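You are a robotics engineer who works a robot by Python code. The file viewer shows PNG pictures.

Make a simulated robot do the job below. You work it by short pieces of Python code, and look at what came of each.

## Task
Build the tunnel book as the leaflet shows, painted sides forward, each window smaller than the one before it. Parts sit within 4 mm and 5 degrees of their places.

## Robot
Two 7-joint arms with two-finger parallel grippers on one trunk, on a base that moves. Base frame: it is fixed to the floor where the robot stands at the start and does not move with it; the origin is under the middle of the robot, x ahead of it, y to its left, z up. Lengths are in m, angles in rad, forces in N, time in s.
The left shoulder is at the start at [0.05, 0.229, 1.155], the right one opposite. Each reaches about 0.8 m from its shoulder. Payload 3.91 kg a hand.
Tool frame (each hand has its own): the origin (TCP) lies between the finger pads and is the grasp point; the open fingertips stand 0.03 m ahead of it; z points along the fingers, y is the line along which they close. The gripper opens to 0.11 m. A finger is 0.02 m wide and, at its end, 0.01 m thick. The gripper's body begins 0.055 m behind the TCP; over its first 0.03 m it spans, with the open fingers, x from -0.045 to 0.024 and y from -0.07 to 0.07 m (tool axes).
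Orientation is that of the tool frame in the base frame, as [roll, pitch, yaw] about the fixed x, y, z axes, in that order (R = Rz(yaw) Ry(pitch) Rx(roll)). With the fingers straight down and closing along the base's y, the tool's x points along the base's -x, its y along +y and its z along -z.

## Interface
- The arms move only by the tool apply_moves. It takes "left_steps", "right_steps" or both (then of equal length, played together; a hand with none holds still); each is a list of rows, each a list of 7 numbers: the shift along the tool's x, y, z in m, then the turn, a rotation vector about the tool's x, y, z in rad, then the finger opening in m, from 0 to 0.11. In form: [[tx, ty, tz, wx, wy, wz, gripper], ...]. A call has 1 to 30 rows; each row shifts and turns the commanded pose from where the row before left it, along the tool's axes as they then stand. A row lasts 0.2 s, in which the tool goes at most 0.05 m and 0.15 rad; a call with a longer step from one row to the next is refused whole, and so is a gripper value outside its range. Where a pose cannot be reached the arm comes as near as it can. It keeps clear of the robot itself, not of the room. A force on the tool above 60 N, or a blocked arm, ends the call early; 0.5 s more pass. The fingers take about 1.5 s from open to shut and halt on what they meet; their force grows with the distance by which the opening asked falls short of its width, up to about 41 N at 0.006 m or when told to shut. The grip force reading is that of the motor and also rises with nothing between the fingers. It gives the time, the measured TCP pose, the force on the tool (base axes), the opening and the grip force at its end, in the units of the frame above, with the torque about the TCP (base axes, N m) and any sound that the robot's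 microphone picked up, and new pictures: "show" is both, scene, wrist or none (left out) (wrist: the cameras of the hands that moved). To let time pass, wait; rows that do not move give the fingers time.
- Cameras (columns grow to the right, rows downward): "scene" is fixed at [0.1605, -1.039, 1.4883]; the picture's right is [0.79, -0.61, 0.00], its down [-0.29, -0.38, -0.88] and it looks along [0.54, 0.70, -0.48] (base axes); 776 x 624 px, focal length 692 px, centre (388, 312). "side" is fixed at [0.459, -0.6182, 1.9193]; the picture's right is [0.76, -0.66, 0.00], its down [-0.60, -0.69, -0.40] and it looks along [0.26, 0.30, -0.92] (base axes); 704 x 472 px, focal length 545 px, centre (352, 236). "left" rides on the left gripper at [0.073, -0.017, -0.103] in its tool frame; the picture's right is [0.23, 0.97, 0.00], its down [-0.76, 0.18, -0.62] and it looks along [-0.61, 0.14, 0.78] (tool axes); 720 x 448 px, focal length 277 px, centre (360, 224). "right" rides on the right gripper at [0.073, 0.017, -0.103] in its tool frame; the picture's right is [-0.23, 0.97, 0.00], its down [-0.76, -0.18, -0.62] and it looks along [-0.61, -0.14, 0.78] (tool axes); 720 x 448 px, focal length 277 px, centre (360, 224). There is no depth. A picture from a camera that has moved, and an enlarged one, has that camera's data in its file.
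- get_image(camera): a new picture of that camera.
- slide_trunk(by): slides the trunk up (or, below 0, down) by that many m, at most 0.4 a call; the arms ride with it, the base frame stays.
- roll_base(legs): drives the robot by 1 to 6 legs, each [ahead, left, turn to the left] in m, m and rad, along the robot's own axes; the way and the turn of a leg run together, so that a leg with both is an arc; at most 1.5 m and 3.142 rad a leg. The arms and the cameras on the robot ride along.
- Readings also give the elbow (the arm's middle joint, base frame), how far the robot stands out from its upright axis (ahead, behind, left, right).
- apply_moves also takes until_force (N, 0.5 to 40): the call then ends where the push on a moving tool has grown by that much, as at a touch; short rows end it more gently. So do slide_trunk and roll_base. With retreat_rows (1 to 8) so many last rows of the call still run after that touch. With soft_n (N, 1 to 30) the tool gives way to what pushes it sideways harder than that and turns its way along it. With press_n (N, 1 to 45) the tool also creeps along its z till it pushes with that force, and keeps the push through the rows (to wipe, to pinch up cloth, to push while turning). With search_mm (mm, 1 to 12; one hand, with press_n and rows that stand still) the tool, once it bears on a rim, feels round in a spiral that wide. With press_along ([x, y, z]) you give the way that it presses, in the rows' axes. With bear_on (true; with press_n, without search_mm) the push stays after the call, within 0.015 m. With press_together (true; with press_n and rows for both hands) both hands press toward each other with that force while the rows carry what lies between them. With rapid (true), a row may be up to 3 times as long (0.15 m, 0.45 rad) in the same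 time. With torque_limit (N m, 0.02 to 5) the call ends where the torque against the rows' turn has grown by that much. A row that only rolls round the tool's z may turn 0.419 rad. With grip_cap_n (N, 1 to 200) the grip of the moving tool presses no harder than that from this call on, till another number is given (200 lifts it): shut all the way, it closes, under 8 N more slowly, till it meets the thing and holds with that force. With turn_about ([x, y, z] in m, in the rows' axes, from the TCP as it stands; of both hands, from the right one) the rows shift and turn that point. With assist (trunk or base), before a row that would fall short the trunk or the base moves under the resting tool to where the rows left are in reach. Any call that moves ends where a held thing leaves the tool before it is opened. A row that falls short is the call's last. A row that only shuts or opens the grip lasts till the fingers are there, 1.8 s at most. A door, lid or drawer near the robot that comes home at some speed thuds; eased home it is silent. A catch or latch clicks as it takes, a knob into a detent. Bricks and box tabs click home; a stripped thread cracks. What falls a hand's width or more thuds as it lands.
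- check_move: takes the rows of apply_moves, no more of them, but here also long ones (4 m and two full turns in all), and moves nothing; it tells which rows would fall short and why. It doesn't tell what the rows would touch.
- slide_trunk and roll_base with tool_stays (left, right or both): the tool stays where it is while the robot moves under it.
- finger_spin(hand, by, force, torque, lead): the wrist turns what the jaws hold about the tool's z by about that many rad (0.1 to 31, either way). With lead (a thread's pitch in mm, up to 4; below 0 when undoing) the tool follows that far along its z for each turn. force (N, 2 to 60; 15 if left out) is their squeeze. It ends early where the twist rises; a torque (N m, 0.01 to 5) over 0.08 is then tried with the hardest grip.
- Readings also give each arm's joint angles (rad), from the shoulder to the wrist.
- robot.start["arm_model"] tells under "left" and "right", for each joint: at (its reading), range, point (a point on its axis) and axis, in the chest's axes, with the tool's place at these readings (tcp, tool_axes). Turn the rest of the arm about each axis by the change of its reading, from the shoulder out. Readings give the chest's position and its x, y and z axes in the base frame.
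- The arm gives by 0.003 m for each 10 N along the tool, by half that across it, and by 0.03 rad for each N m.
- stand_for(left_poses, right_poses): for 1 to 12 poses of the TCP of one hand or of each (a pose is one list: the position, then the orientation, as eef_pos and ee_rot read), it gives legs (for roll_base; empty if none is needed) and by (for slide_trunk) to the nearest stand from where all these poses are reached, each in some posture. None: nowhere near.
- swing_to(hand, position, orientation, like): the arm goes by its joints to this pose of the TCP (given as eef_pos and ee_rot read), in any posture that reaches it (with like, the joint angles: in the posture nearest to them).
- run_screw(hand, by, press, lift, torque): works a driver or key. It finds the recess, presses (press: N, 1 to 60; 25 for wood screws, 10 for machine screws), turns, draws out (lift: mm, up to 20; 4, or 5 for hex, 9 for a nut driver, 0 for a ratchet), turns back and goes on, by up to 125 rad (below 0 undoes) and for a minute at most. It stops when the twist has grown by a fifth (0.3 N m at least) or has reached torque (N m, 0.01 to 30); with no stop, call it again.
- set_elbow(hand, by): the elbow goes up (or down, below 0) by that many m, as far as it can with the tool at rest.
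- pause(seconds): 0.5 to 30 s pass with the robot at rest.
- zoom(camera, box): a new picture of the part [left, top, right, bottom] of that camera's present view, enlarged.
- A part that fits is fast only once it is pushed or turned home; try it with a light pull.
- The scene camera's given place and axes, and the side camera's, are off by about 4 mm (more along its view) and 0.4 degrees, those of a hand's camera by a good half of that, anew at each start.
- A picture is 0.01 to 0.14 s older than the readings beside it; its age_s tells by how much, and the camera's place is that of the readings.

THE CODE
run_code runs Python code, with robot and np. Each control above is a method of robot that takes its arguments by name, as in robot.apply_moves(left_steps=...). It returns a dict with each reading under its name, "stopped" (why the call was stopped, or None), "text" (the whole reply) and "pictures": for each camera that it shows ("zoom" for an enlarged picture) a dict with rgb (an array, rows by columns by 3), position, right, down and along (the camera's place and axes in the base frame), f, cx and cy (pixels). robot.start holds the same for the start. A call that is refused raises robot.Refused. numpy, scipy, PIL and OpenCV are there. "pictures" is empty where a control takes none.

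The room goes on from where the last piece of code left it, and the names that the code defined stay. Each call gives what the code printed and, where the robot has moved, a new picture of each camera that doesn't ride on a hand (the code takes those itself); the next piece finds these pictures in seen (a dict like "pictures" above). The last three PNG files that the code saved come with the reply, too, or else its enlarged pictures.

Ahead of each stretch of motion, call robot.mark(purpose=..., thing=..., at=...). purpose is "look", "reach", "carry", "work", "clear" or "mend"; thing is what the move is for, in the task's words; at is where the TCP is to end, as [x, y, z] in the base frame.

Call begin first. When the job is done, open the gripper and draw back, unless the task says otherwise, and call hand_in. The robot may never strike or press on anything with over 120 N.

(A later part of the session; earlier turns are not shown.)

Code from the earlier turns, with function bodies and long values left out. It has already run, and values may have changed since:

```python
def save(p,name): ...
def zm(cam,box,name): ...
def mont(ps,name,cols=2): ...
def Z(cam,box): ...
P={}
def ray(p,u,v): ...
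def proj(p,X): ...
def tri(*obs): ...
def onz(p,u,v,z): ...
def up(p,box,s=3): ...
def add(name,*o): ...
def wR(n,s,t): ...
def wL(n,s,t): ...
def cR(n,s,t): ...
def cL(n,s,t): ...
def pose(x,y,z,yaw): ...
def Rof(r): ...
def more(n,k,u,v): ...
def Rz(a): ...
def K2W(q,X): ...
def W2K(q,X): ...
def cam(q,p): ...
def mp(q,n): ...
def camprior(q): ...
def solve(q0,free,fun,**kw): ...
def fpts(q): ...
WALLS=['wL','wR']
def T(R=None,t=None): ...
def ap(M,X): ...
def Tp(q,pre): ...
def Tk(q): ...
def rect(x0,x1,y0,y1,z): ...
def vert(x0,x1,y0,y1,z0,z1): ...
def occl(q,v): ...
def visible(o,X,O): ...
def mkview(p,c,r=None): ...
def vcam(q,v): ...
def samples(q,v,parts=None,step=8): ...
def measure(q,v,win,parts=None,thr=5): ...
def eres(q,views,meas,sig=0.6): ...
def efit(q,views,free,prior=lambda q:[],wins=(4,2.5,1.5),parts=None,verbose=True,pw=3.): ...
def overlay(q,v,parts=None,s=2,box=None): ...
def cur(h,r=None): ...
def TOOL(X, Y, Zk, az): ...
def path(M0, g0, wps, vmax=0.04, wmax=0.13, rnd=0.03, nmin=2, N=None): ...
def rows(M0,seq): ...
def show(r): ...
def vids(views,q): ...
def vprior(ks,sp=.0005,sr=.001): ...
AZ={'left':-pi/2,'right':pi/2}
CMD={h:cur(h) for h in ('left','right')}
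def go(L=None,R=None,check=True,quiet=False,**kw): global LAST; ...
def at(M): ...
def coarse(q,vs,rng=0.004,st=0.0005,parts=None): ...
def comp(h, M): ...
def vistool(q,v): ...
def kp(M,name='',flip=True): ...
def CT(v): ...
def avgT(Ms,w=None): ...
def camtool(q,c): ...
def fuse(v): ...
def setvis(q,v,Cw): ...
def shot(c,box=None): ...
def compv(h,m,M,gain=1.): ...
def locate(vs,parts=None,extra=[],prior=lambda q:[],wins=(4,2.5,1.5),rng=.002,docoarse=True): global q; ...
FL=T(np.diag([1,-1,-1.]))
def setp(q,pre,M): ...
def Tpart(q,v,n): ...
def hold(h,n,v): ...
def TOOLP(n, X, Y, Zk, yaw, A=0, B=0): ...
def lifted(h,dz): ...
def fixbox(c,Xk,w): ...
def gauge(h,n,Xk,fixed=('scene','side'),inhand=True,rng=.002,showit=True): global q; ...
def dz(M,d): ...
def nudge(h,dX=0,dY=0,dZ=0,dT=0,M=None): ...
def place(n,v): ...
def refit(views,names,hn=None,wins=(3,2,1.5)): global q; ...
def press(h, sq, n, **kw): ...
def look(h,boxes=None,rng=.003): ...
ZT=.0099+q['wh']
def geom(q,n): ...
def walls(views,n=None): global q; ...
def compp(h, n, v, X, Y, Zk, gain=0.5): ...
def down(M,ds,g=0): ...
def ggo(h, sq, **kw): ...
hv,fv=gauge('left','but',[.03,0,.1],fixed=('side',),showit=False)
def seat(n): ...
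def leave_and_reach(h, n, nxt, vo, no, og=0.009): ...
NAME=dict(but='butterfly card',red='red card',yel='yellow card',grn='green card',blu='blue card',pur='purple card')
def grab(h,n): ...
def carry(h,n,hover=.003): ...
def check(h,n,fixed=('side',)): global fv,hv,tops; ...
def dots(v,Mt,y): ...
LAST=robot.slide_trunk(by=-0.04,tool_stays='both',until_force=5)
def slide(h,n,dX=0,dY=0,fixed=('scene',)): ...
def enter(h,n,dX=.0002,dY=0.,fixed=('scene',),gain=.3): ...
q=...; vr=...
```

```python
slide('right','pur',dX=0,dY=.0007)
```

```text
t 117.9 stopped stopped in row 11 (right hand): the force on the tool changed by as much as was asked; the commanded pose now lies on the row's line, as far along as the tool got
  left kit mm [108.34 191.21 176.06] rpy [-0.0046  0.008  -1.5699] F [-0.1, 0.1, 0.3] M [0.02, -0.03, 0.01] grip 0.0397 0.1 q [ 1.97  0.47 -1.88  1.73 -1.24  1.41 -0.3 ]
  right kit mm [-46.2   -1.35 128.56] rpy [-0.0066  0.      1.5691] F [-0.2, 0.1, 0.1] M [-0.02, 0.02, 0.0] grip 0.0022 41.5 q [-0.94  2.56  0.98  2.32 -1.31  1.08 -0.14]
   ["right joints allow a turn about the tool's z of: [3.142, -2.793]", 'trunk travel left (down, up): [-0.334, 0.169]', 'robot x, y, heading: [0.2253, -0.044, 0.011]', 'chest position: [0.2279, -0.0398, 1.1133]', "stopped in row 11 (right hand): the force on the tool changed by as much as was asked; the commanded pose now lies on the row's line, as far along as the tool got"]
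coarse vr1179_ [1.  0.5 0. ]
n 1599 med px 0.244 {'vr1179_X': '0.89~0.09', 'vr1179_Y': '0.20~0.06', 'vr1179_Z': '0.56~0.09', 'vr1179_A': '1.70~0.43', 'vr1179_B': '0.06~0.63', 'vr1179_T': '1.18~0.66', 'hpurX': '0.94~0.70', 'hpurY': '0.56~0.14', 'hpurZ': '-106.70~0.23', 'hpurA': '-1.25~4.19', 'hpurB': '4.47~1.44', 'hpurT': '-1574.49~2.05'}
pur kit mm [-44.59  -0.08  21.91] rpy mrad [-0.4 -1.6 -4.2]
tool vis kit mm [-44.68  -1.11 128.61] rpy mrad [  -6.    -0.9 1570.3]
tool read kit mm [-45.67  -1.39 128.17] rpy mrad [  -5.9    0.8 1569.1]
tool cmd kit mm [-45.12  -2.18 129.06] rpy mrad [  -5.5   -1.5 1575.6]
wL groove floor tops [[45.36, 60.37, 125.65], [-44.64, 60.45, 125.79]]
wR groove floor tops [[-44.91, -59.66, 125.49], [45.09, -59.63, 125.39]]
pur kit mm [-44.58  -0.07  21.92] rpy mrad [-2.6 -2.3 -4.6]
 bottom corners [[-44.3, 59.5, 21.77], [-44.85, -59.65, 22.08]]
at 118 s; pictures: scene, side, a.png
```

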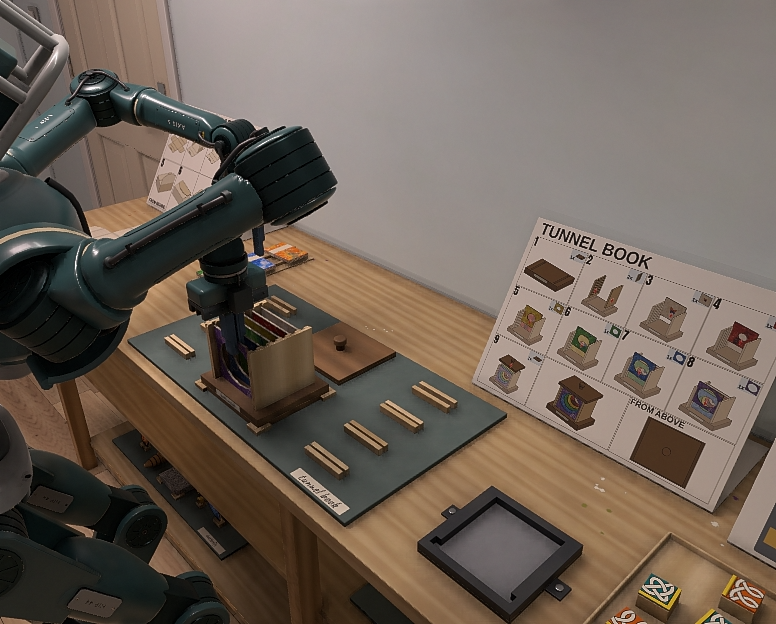

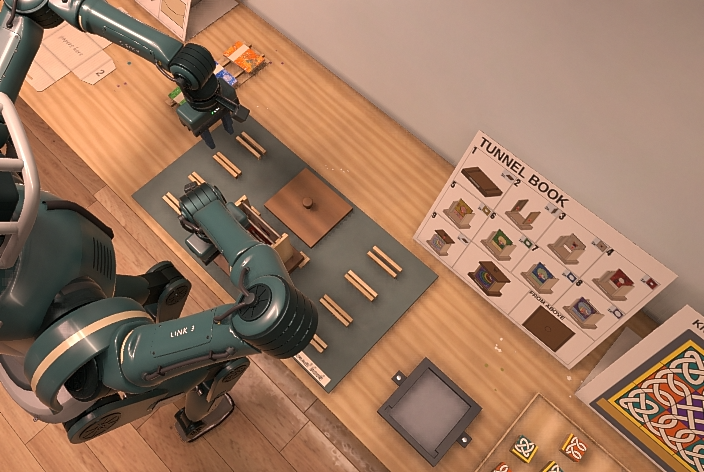

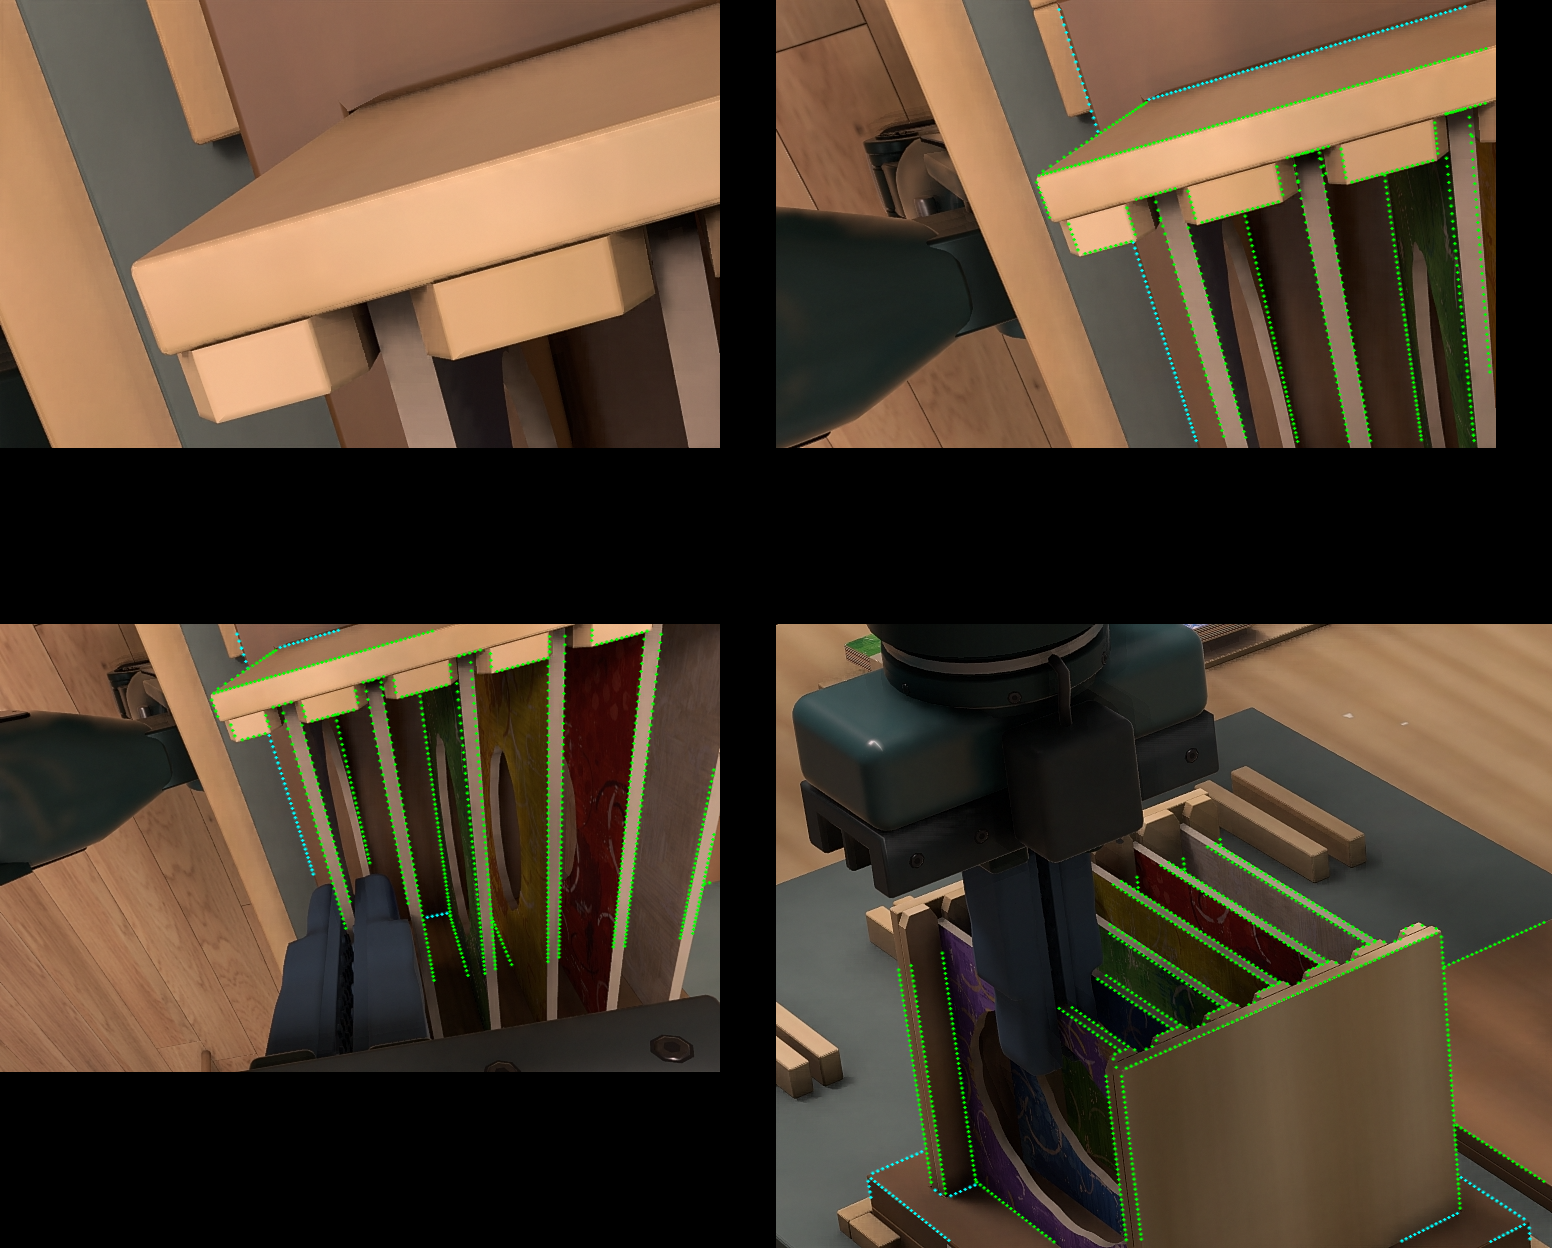

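```python
c=cam(q,P['sc_lid'])
for z in (.0107,.02,.022,.024,.03,.033,.035): print(z,proj(c,K2W(q,[.165,0,z])).round(1))
print('mm/px',np.linalg.norm(K2W(q,[.165,0,.03])-c['position'])/c['f']*1000)
seat('pur')
robot.mark(purpose='clear',thing='purple card',at=at(dz(CMD['right'],.05)))
go(R=[(CMD['right'],.009)],quiet=True)
Rp=path(CMD['right'],.009,[(dz(CMD['right'],.055),.009),(TOOL(.10,-.265,.22,AZ['right']),.08)],vmax=.035,rnd=.015)
Lp=path(CMD['left'],.04,[(TOOL(.162,.025,.17,AZ['left']),.045),(TOOL(.165,0,.095,AZ['left']),.045)],vmax=.03,rnd=.02,N=len(Rp)-3)
Lp=[(CMD['left'],.04)]*3+Lp
robot.mark(purpose='reach',thing='lid',at=at(Lp[-1][0]))
if go(Lp,Rp):
    vl=look('left'); sv=shot('side',fixbox('side',[0.04,0,.07],170)); sc=shot('scene',fixbox('scene',[0.04,0,.07],200))
    walls([sv,sc]); mont([overlay(q,vl[0],s=1),overlay(q,vl[1],s=1),sv,sc],'a.png')
```

```text
0.0107 [393.7 293.3]
0.02 [392.6 267.1]
0.022 [392.3 261.4]
0.024 [392.1 255.8]
0.03 [391.3 238.7]
0.033 [390.9 230.1]
0.035 [390.6 224.4]
mm/px 0.3011462188484955
t 122.0 stopped None
  left kit mm [163.67   1.19  92.66] rpy [-0.0046  0.005  -1.5699] F [0.5, -0.1, 1.5] M [0.02, -0.02, 0.0] grip 0.0437 0.0 q [ 1.67 -0.21 -1.88  0.86 -1.27  1.4  -0.45]
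  right kit mm [  98.1  -265.14  219.16] rpy [-0.0026  0.      1.5661] F [0.4, -1.2, -0.5] M [0.0, 0.01, -0.04] grip 0.0798 0.0 q [-0.86  2.14  0.9   1.57 -1.21  1.52 -1.21]
   ["left joints allow a turn about the tool's z of: [2.443, -3.491]", "right joints allow a turn about the tool's z of: [4.363, -1.745]", 'trunk travel left (down, up): [-0.334, 0.169]', 'robot x, y, heading: [0.2253, -0.044, 0.011]', 'chest position: [0.2275, -0.0393, 1.1136]']
coarse vl1220_ [ 0.  -0.5  0. ]
n 538 med px 0.247 {'vl1220_X': '0.13~0.36', 'vl1220_Y': '0.08~0.25', 'vl1220_Z': '0.69~0.18', 'vl1220_A': '-1.52~1.30', 'vl1220_B': '-0.33~1.67', 'vl1220_T': '1.00~0.66'}
tool vis kit mm [163.38   1.11  92.14] rpy mrad [   -4.5     3.9 -1568.6]
tool read kit mm [163.3    1.23  91.57] rpy mrad [   -4.7     5.5 -1569.6]
tool cmd kit mm [165.   0.  95.] rpy mrad [    0.      0.  -1570.8]
wL groove floor tops [[45.31, 60.17, 125.68], [-44.69, 60.22, 125.77]]
wR groove floor tops [[-44.65, -60.06, 125.53], [45.35, -60.02, 125.36]]
at 122 s; pictures: scene, side, a.png
```

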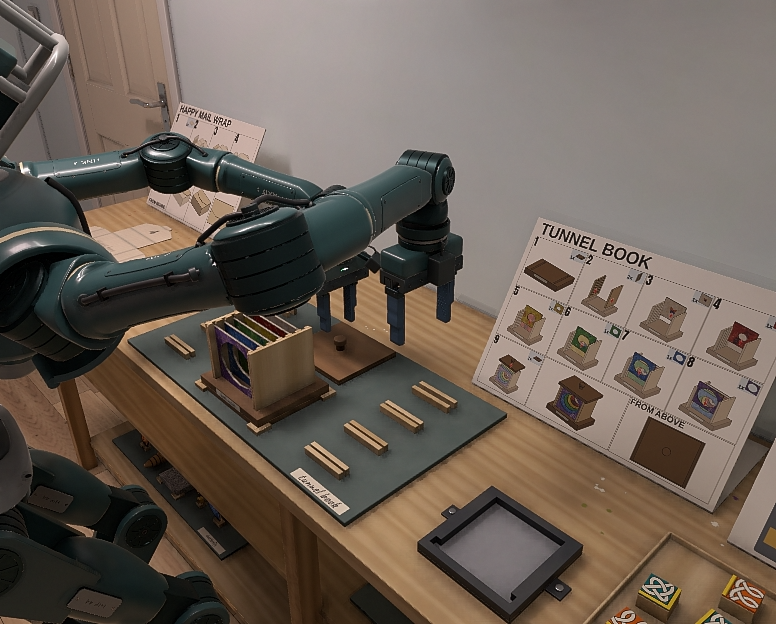

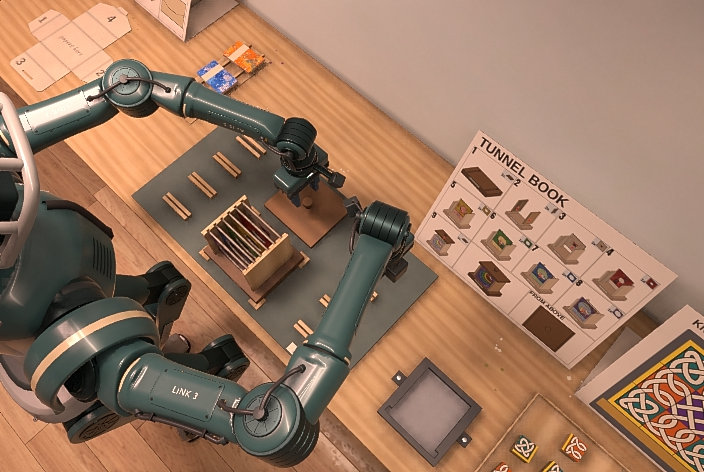

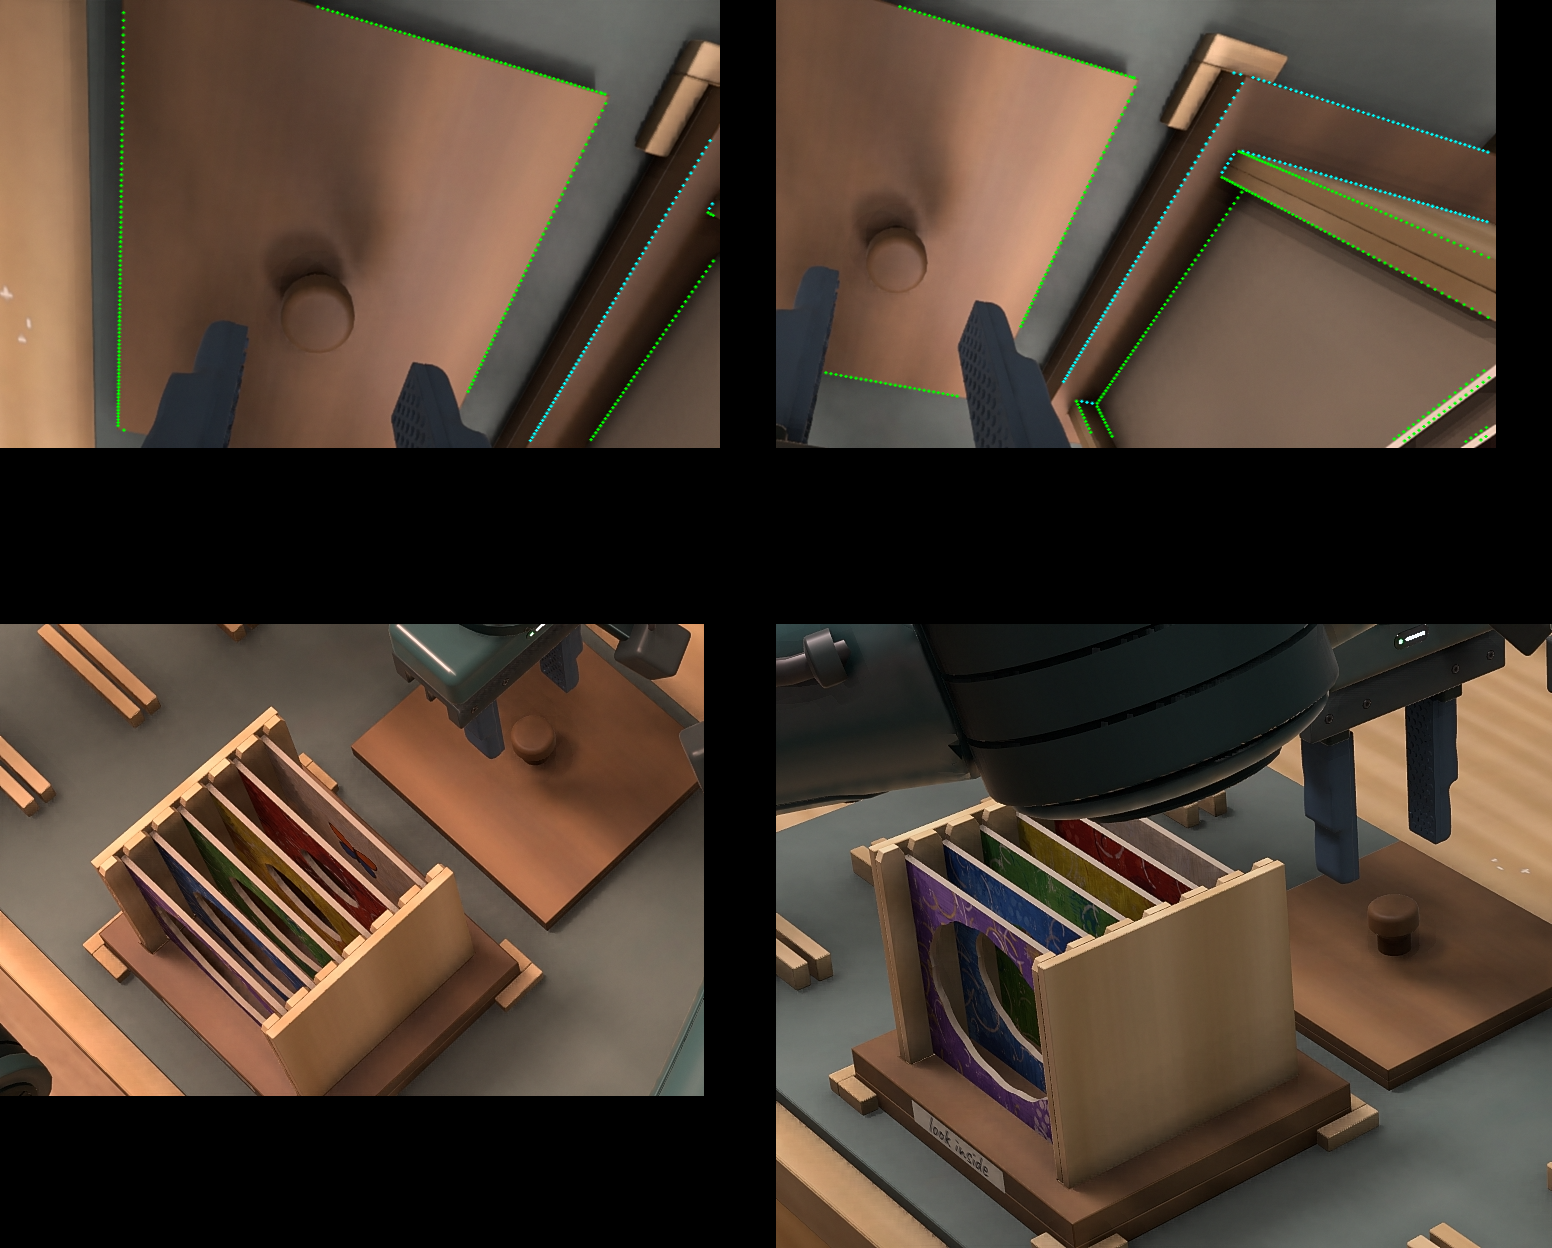

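```python
tg=compv('left',vistool(q,vl[0]),TOOL(.165,0,.045,AZ['left']),.4)
robot.mark(purpose='reach',thing='lid',at=at(tg))
if go(L=path(CMD['left'],.045,[(tg,.036)],N=5)):
    vl=look('left'); mont([overlay(q,vl[0],s=1),overlay(q,vl[1],s=1)],'a.png')
```

```text
t 123.6 stopped None
  left kit mm [164.85   0.97  45.26] rpy [-0.0066  0.006  -1.5699] F [0.8, 0.4, -0.4] M [0.03, 0.02, -0.02] grip 0.0355 0.1 q [ 1.58 -0.24 -1.92  0.8  -1.31  1.33 -0.47]
  right kit mm [  98.13 -264.84  219.16] rpy [-0.0016  0.      1.5671] F [0.4, -0.7, 0.1] M [0.02, -0.01, 0.0] grip 0.0798 0.0 q [-0.86  2.14  0.9   1.57 -1.21  1.52 -1.21]
   ["left joints allow a turn about the tool's z of: [2.443, -3.491]", 'trunk travel left (down, up): [-0.334, 0.169]', 'robot x, y, heading: [0.2253, -0.044, 0.011]', 'chest position: [0.2275, -0.0393, 1.1136]']
coarse vl1236_ [ 0.  0. -1.]
n 451 med px 0.14 {'vl1236_X': '0.20~0.28', 'vl1236_Y': '0.07~0.19', 'vl1236_Z': '-0.51~0.15', 'vl1236_A': '0.24~1.24', 'vl1236_B': '-1.68~1.61', 'vl1236_T': '1.34~0.62'}
tool vis kit mm [165.08   0.42  44.67] rpy mrad [   -4.3     7.1 -1568.4]
tool read kit mm [164.8    0.39  45.2 ] rpy mrad [   -6.      7.  -1569.7]
tool cmd kit mm [166.62  -1.11  47.86] rpy mrad [    1.8    -1.6 -1571.7]
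at 124 s; pictures: scene, side, a.png
```

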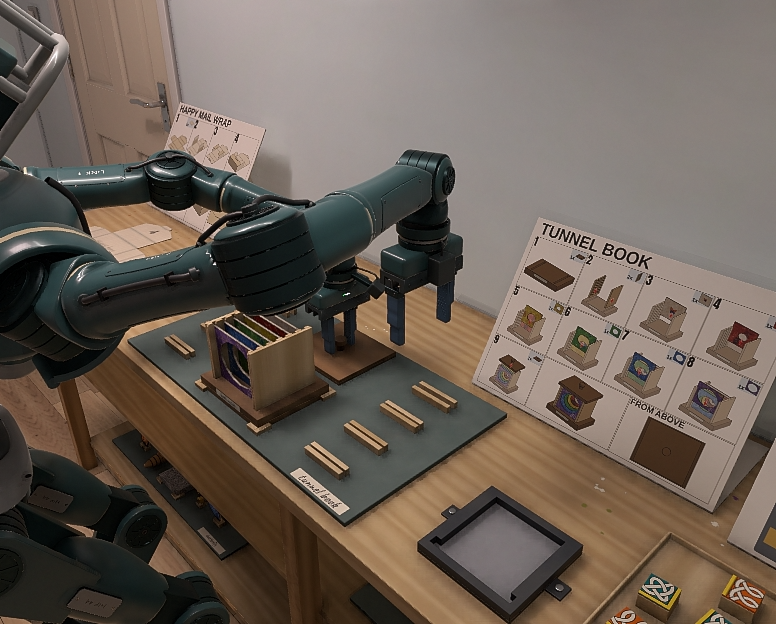

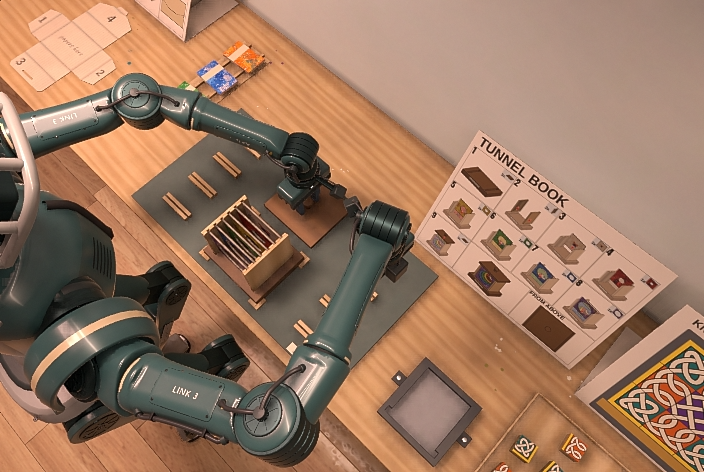

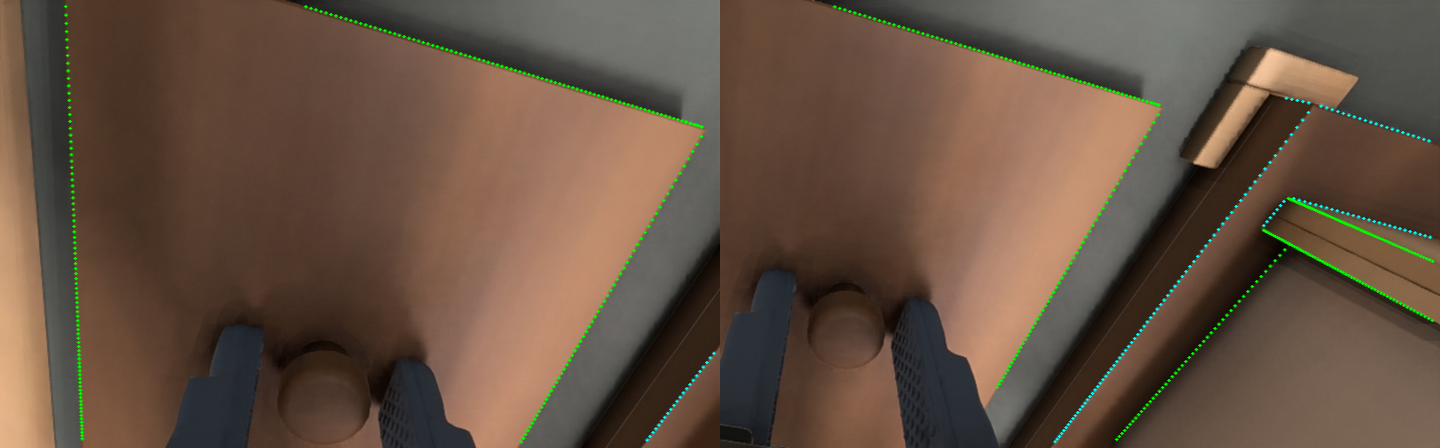

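```python
NAME['lid']='lid'
vs=grab('left','lid')
m=vistool(q,vs[0]); CMD['left']=avgT([CMD['left'],m],[.3,.7])
w=[(lifted('left',.10),0),(TOOLP('lid',.150,0,.152,0),0),(TOOLP('lid',.006,0,.152,0),0),(TOOLP('lid',0,0,ZT+.012,0),0)]
A=path(CMD['left'],0,w,vmax=.028,rnd=.015); A+=down(A[-1][0],[.003,.005,.006])
print([np.round(W2K(q,(M@FL@Tp(q,'hlid'))[:3,3])*1000).astype(int).tolist() for M,g in A])
robot.mark(purpose='carry',thing='lid',at=at(A[-1][0]))
def lidcheck():
    global hv,fv,q
    hv=[shot('left',b) for b in ([0,0,720,448],[160,0,560,250],[0,0,400,250],[320,0,720,250])]
    fv=[shot('side',fixbox('side',[0,0,.1],150)),shot('scene',fixbox('scene',[0,0,.09],170))]
    for v in fv: v['hid']={'left':hv[0]}
    ks=vids(hv,q); vp=vprior(ks,.001,.002); hk=['hlid'+s for s in 'XYZABT']; q0=dict(q)
    hp=lambda q:[(q[k]-q0[k])/(.0007 if k[-1] in 'XYZ' else .008) for k in hk]
    q=efit(q,hv+fv,ks+hk,lambda q:vp(q)+hp(q),wins=(7,5,3,2,1.5))
    walls(hv+fv); kp(Tpart(q,hv[0],'lid'),'lid',flip=False); kp(vistool(q,hv[0]),'tool vis'); kp(CMD['left'],'cmd')
    mont([overlay(q,v,s=1) for v in fv+hv[:1]]+[fv[1]],'a.png')
if LAST['left_grip_width']>.018 and go(L=A): lidcheck()
```

```text
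grip 0.0227 40.3 [-1.3, 0.6, 1.3]
coarse vl1244_ [ 0.5  0.  -1. ]
n 474 med px 0.128 {'vl1244_X': '0.73~0.28', 'vl1244_Y': '0.06~0.19', 'vl1244_Z': '-0.31~0.15', 'vl1244_A': '0.19~1.25', 'vl1244_B': '-0.55~1.60', 'vl1244_T': '1.20~0.64'}
Traceback (most recent call last):
  File "code40", line 6, in grab
    locate(vs); refit(vs,[n]); hold(h,n,vs[0]); return vs
                ~~~~~^^^^^^^^
  File "code28", line 6, in refit
    q=efit(q,views,ks+hk,lambda q:vp(q)+hp(q),wins=wins,verbose=False)
  File "code10", line 127, in efit
    q,sd,s=solve(q,free,fun,max_nfev=8)
           ~~~~~^^^^^^^^^^^^^^^^^^^^^^^
  File "code9", line 51, in solve
    s=least_squares(f,[q0[k] for k in free],x_scale=1e-3,**kw)
                       ~~^^^
KeyError: 'lidZ'
at 124 s; pictures: scene, side, 439_zoom.png, 440_zoom.png, 441_zoom.png
```

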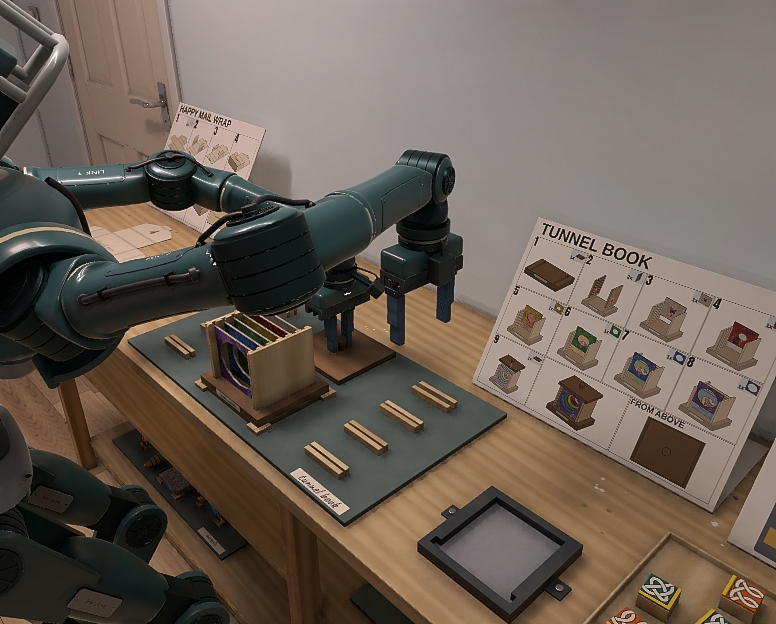

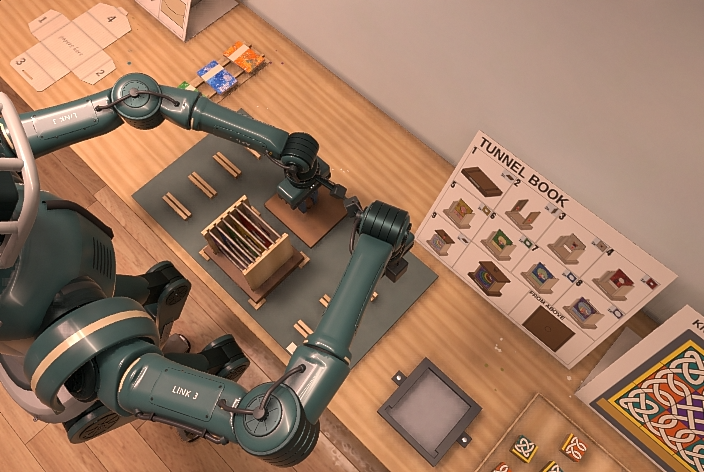

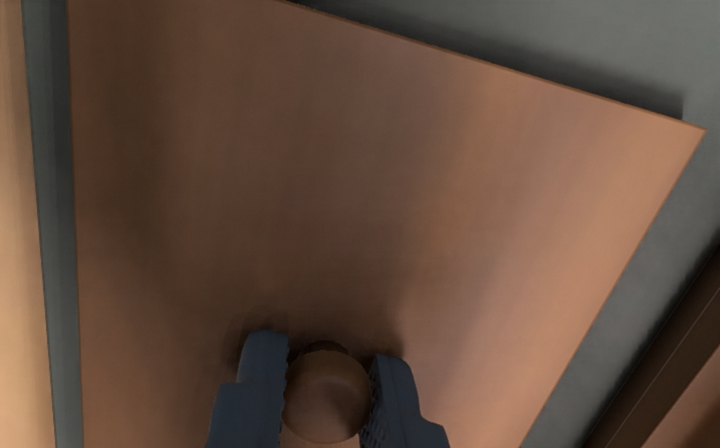

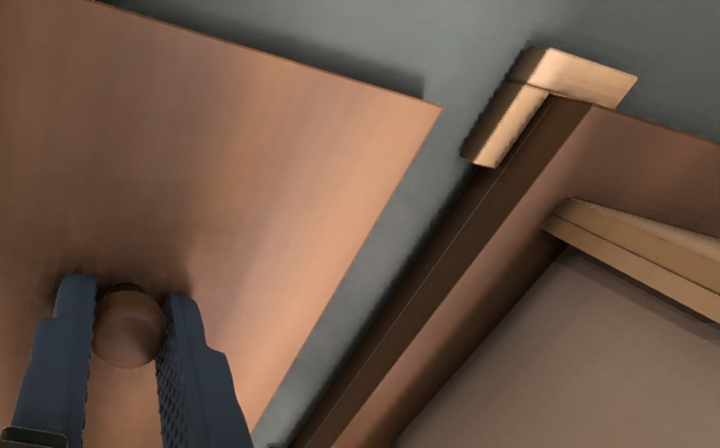

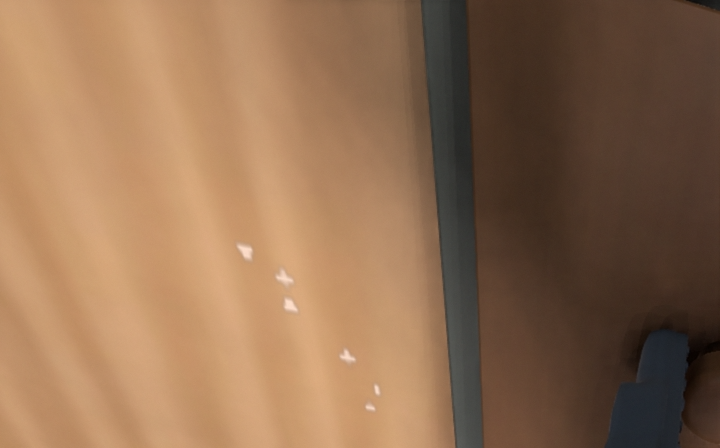

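```python
for s in 'ZAB': q['lid'+s]=0.
vs=look('left'); hold('left','lid',vs[0])
m=vistool(q,vs[0]); CMD['left']=avgT([CMD['left'],m],[.3,.7])
w=[(lifted('left',.10),0),(TOOLP('lid',.150,0,.152,0),0),(TOOLP('lid',.006,0,.152,0),0),(TOOLP('lid',0,0,ZT+.012,0),0)]
A=path(CMD['left'],0,w,vmax=.028,rnd=.015); A+=down(A[-1][0],[.003,.005,.006])
print([np.round(W2K(q,(M@FL@Tp(q,'hlid'))[:3,3])*1000).astype(int).tolist() for M,g in A])
robot.mark(purpose='carry',thing='lid',at=at(A[-1][0]))
def lidcheck():
    global hv,fv,q
    hv=[shot('left',b) for b in ([0,0,720,448],[160,0,560,250],[0,0,400,250],[320,0,720,250])]
    fv=[shot('side',fixbox('side',[0,0,.1],150)),shot('scene',fixbox('scene',[0,0,.09],170))]
    for v in fv: v['hid']={'left':hv[0]}
    ks=vids(hv,q); vp=vprior(ks,.001,.002); hk=['hlid'+s for s in 'XYZABT']; q0=dict(q)
    hp=lambda q:[(q[k]-q0[k])/(.0007 if k[-1] in 'XYZ' else .008) for k in hk]
    q=efit(q,hv+fv,ks+hk,lambda q:vp(q)+hp(q),wins=(7,5,3,2,1.5))
    walls(hv+fv); kp(Tpart(q,hv[0],'lid'),'lid',flip=False); kp(vistool(q,hv[0]),'tool vis'); kp(CMD['left'],'cmd')
    mont([overlay(q,v,s=1) for v in fv+hv[:1]]+[fv[1]],'a.png')
if LAST['left_grip_width']>.018 and go(L=A): lidcheck()
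```

```text
coarse vl1244_ [0. 0. 0.]
n 476 med px 0.137 {'vl1244_X': '0.73~0.28', 'vl1244_Y': '0.06~0.19', 'vl1244_Z': '-0.32~0.15', 'vl1244_A': '0.21~1.24', 'vl1244_B': '-0.54~1.60', 'vl1244_T': '1.20~0.63'}
tool vis kit mm [165.53   0.42  45.08] rpy mrad [   -5.3     7.2 -1568.6]
tool read kit mm [164.82   0.44  45.4 ] rpy mrad [   -5.9     7.  -1569.8]
tool cmd kit mm [166.62  -1.11  47.86] rpy mrad [    1.8    -1.6 -1571.7]
in hand lid {'X': 0.74, 'Y': -0.29, 'Z': -45.08, 'A': -7.14, 'B': -5.34, 'T': 1568.6}
[[165, -1, 10], [165, -1, 30], [165, -1, 56], [165, -1, 82], [163, 0, 107], [156, 0, 132], [143, 0, 150], [119, 0, 152], [93, 0, 152], [67, 0, 152], [41, 0, 152], [16, 0, 151], [3, 0, 144], [0, 0, 138], [0, 0, 135], [0, 0, 133], [0, 0, 132]]
t 128.1 stopped None
  left kit mm [  0.02   0.93 176.06] rpy [-0.0066  0.006  -1.5699] F [-0.2, -0.4, -1.4] M [-0.03, 0.0, 0.02] grip 0.0227 40.4 q [ 1.97 -0.09 -1.77  1.56 -1.16  1.36  0.08]
  right kit mm [  98.22 -264.95  219.16] rpy [-0.0016  0.      1.5671] F [0.4, -0.2, 0.1] M [-0.05, 0.03, -0.05] grip 0.0798 0.0 q [-0.86  2.14  0.9   1.57 -1.21  1.52 -1.21]
   ["left joints allow a turn about the tool's z of: [3.142, -3.316]", 'trunk travel left (down, up): [-0.334, 0.169]', 'robot x, y, heading: [0.2253, -0.044, 0.011]', 'chest position: [0.2276, -0.0393, 1.1134]']
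n 1056 med px 0.17 {'vl1281_X': '0.44~0.32', 'vl1281_Y': '-0.00~0.29', 'vl1281_Z': '-0.43~0.17', 'vl1281_A': '-1.25~1.20', 'vl1281_B': '-0.65~1.65', 'vl1281_T': '0.46~1.36', 'hlidX': '0.29~0.04', 'hlidY': '-0.13~0.07', 'hlidZ': '-44.26~0.12', 'hlidA': '-5.99~2.01', 'hlidB': '-5.31~2.61', 'hlidT': '1568.71~0.82'}
wL groove floor tops [[45.33, 60.16, 125.68], [-44.67, 60.21, 125.77]]
wR groove floor tops [[-44.65, -60.14, 125.53], [45.35, -60.19, 125.37]]
lid kit mm [ -0.67   0.82 130.55] rpy mrad [-0.4  0.4 -0.4]
tool vis kit mm [ -0.29   0.86 174.81] rpy mrad [   -5.7     5.6 -1569.1]
cmd kit mm [  0.53   0.42 176.6 ] rpy mrad [   -5.3     7.2 -1568.6]
at 128 s; pictures: scene, side, a.png
```

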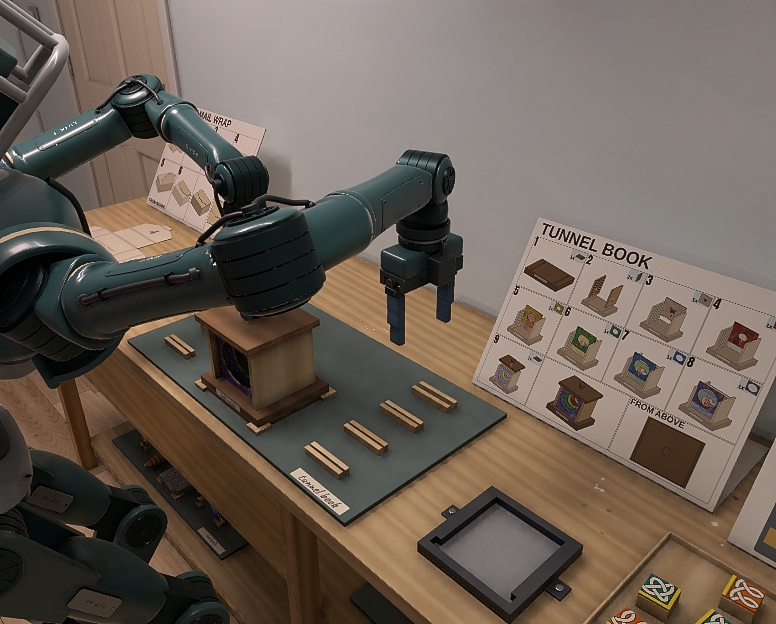

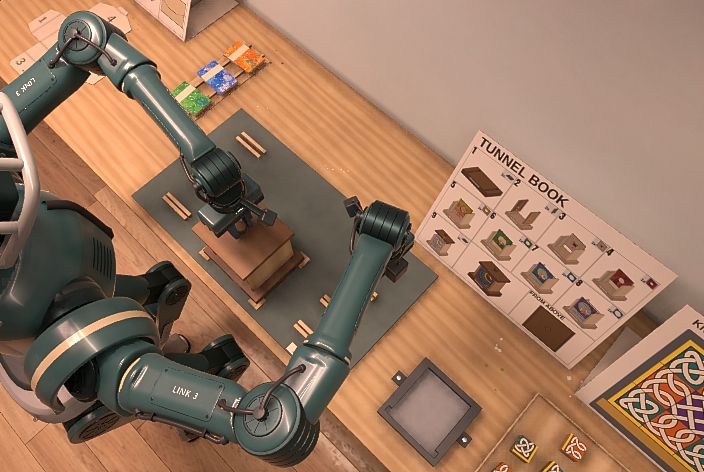

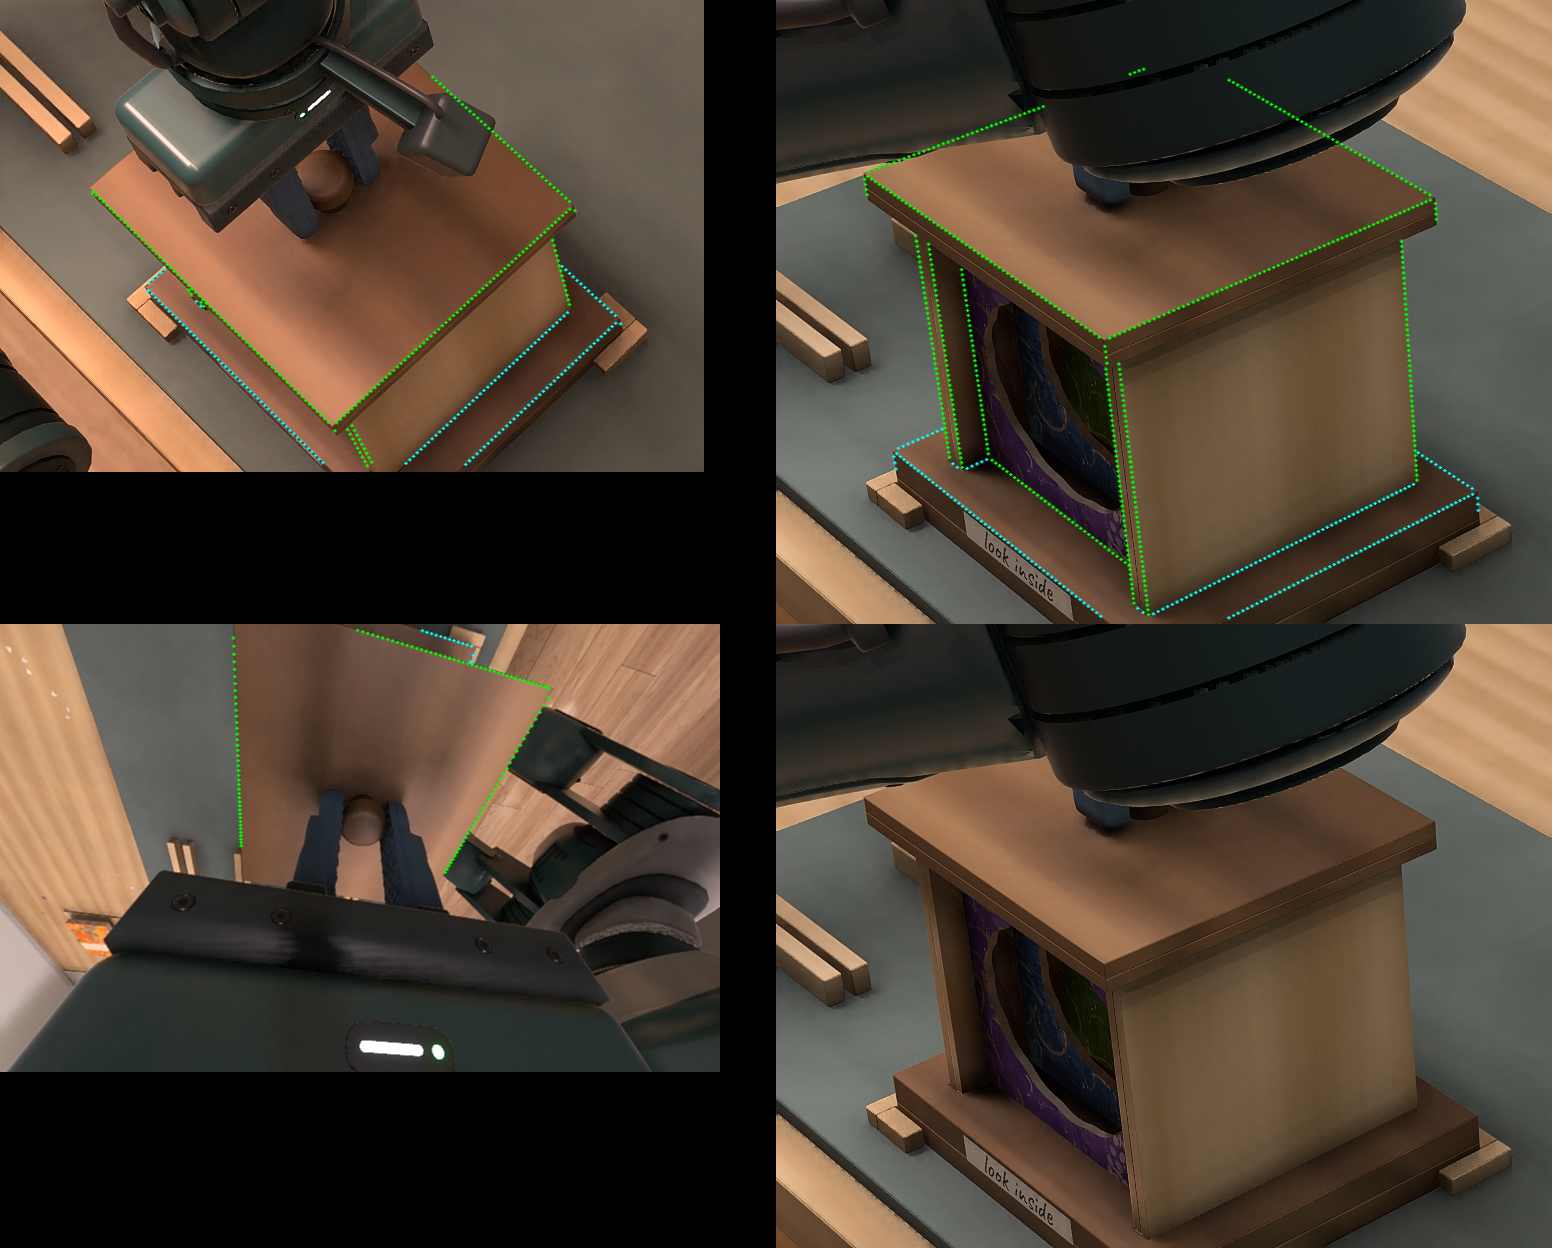

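```python
M=nudge('left',dX=.0008,dY=-.0006)
robot.mark(purpose='carry',thing='lid',at=at(dz(M,-.0095)))
ggo('left',down(M,[.001,.003,.005,.007,.009,.011,.013,.015]),until_force=3)
lidcheck()
```

```text
t 130.1 stopped stopped in row 8 (left hand): the force on the tool changed by as much as was asked; the commanded pose now lies on the row's line, as far along as the tool got
  left kit mm [  0.81   0.76 165.16] rpy [-0.0066  0.006  -1.5699] F [-0.4, -0.2, 0.3] M [0.0, 0.0, -0.01] grip 0.0227 40.9 q [ 1.95 -0.1  -1.78  1.56 -1.18  1.35  0.09]
  right kit mm [  98.13 -264.84  219.06] rpy [-0.0016  0.      1.5671] F [-1.0, 0.0, -0.3] M [0.0, -0.02, -0.01] grip 0.0798 0.1 q [-0.86  2.14  0.9   1.57 -1.21  1.52 -1.21]
   ["left joints allow a turn about the tool's z of: [3.142, -3.316]", 'trunk travel left (down, up): [-0.334, 0.169]', 'robot x, y, heading: [0.2253, -0.044, 0.011]', 'chest position: [0.2275, -0.0393, 1.1134]', "stopped in row 8 (left hand): the force on the tool changed by as much as was asked; the commanded pose now lies on the row's line, as far along as the tool got"]
n 1057 med px 0.196 {'vl1301_X': '0.50~0.32', 'vl1301_Y': '-0.42~0.30', 'vl1301_Z': '-0.41~0.16', 'vl1301_A': '-1.73~1.24', 'vl1301_B': '-0.48~1.67', 'vl1301_T': '0.87~1.35', 'hlidX': '0.26~0.04', 'hlidY': '-0.13~0.07', 'hlidZ': '-44.17~0.12', 'hlidA': '-4.01~1.72', 'hlidB': '-5.79~2.50', 'hlidT': '1568.67~0.81'}
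wL groove floor tops [[45.35, 60.09, 125.67], [-44.65, 60.15, 125.77]]
wR groove floor tops [[-44.66, -60.17, 125.52], [45.34, -60.27, 125.37]]
lid kit mm [  0.31  -0.22 120.96] rpy mrad [ 1.2 -0.5 -0.5]
tool vis kit mm [  0.67  -0.19 165.13] rpy mrad [   -5.3     5.2 -1569.1]
cmd kit mm [  1.33  -0.18 165.7 ] rpy mrad [   -5.3     7.2 -1568.6]
at 130 s; pictures: scene, side, a.png
```

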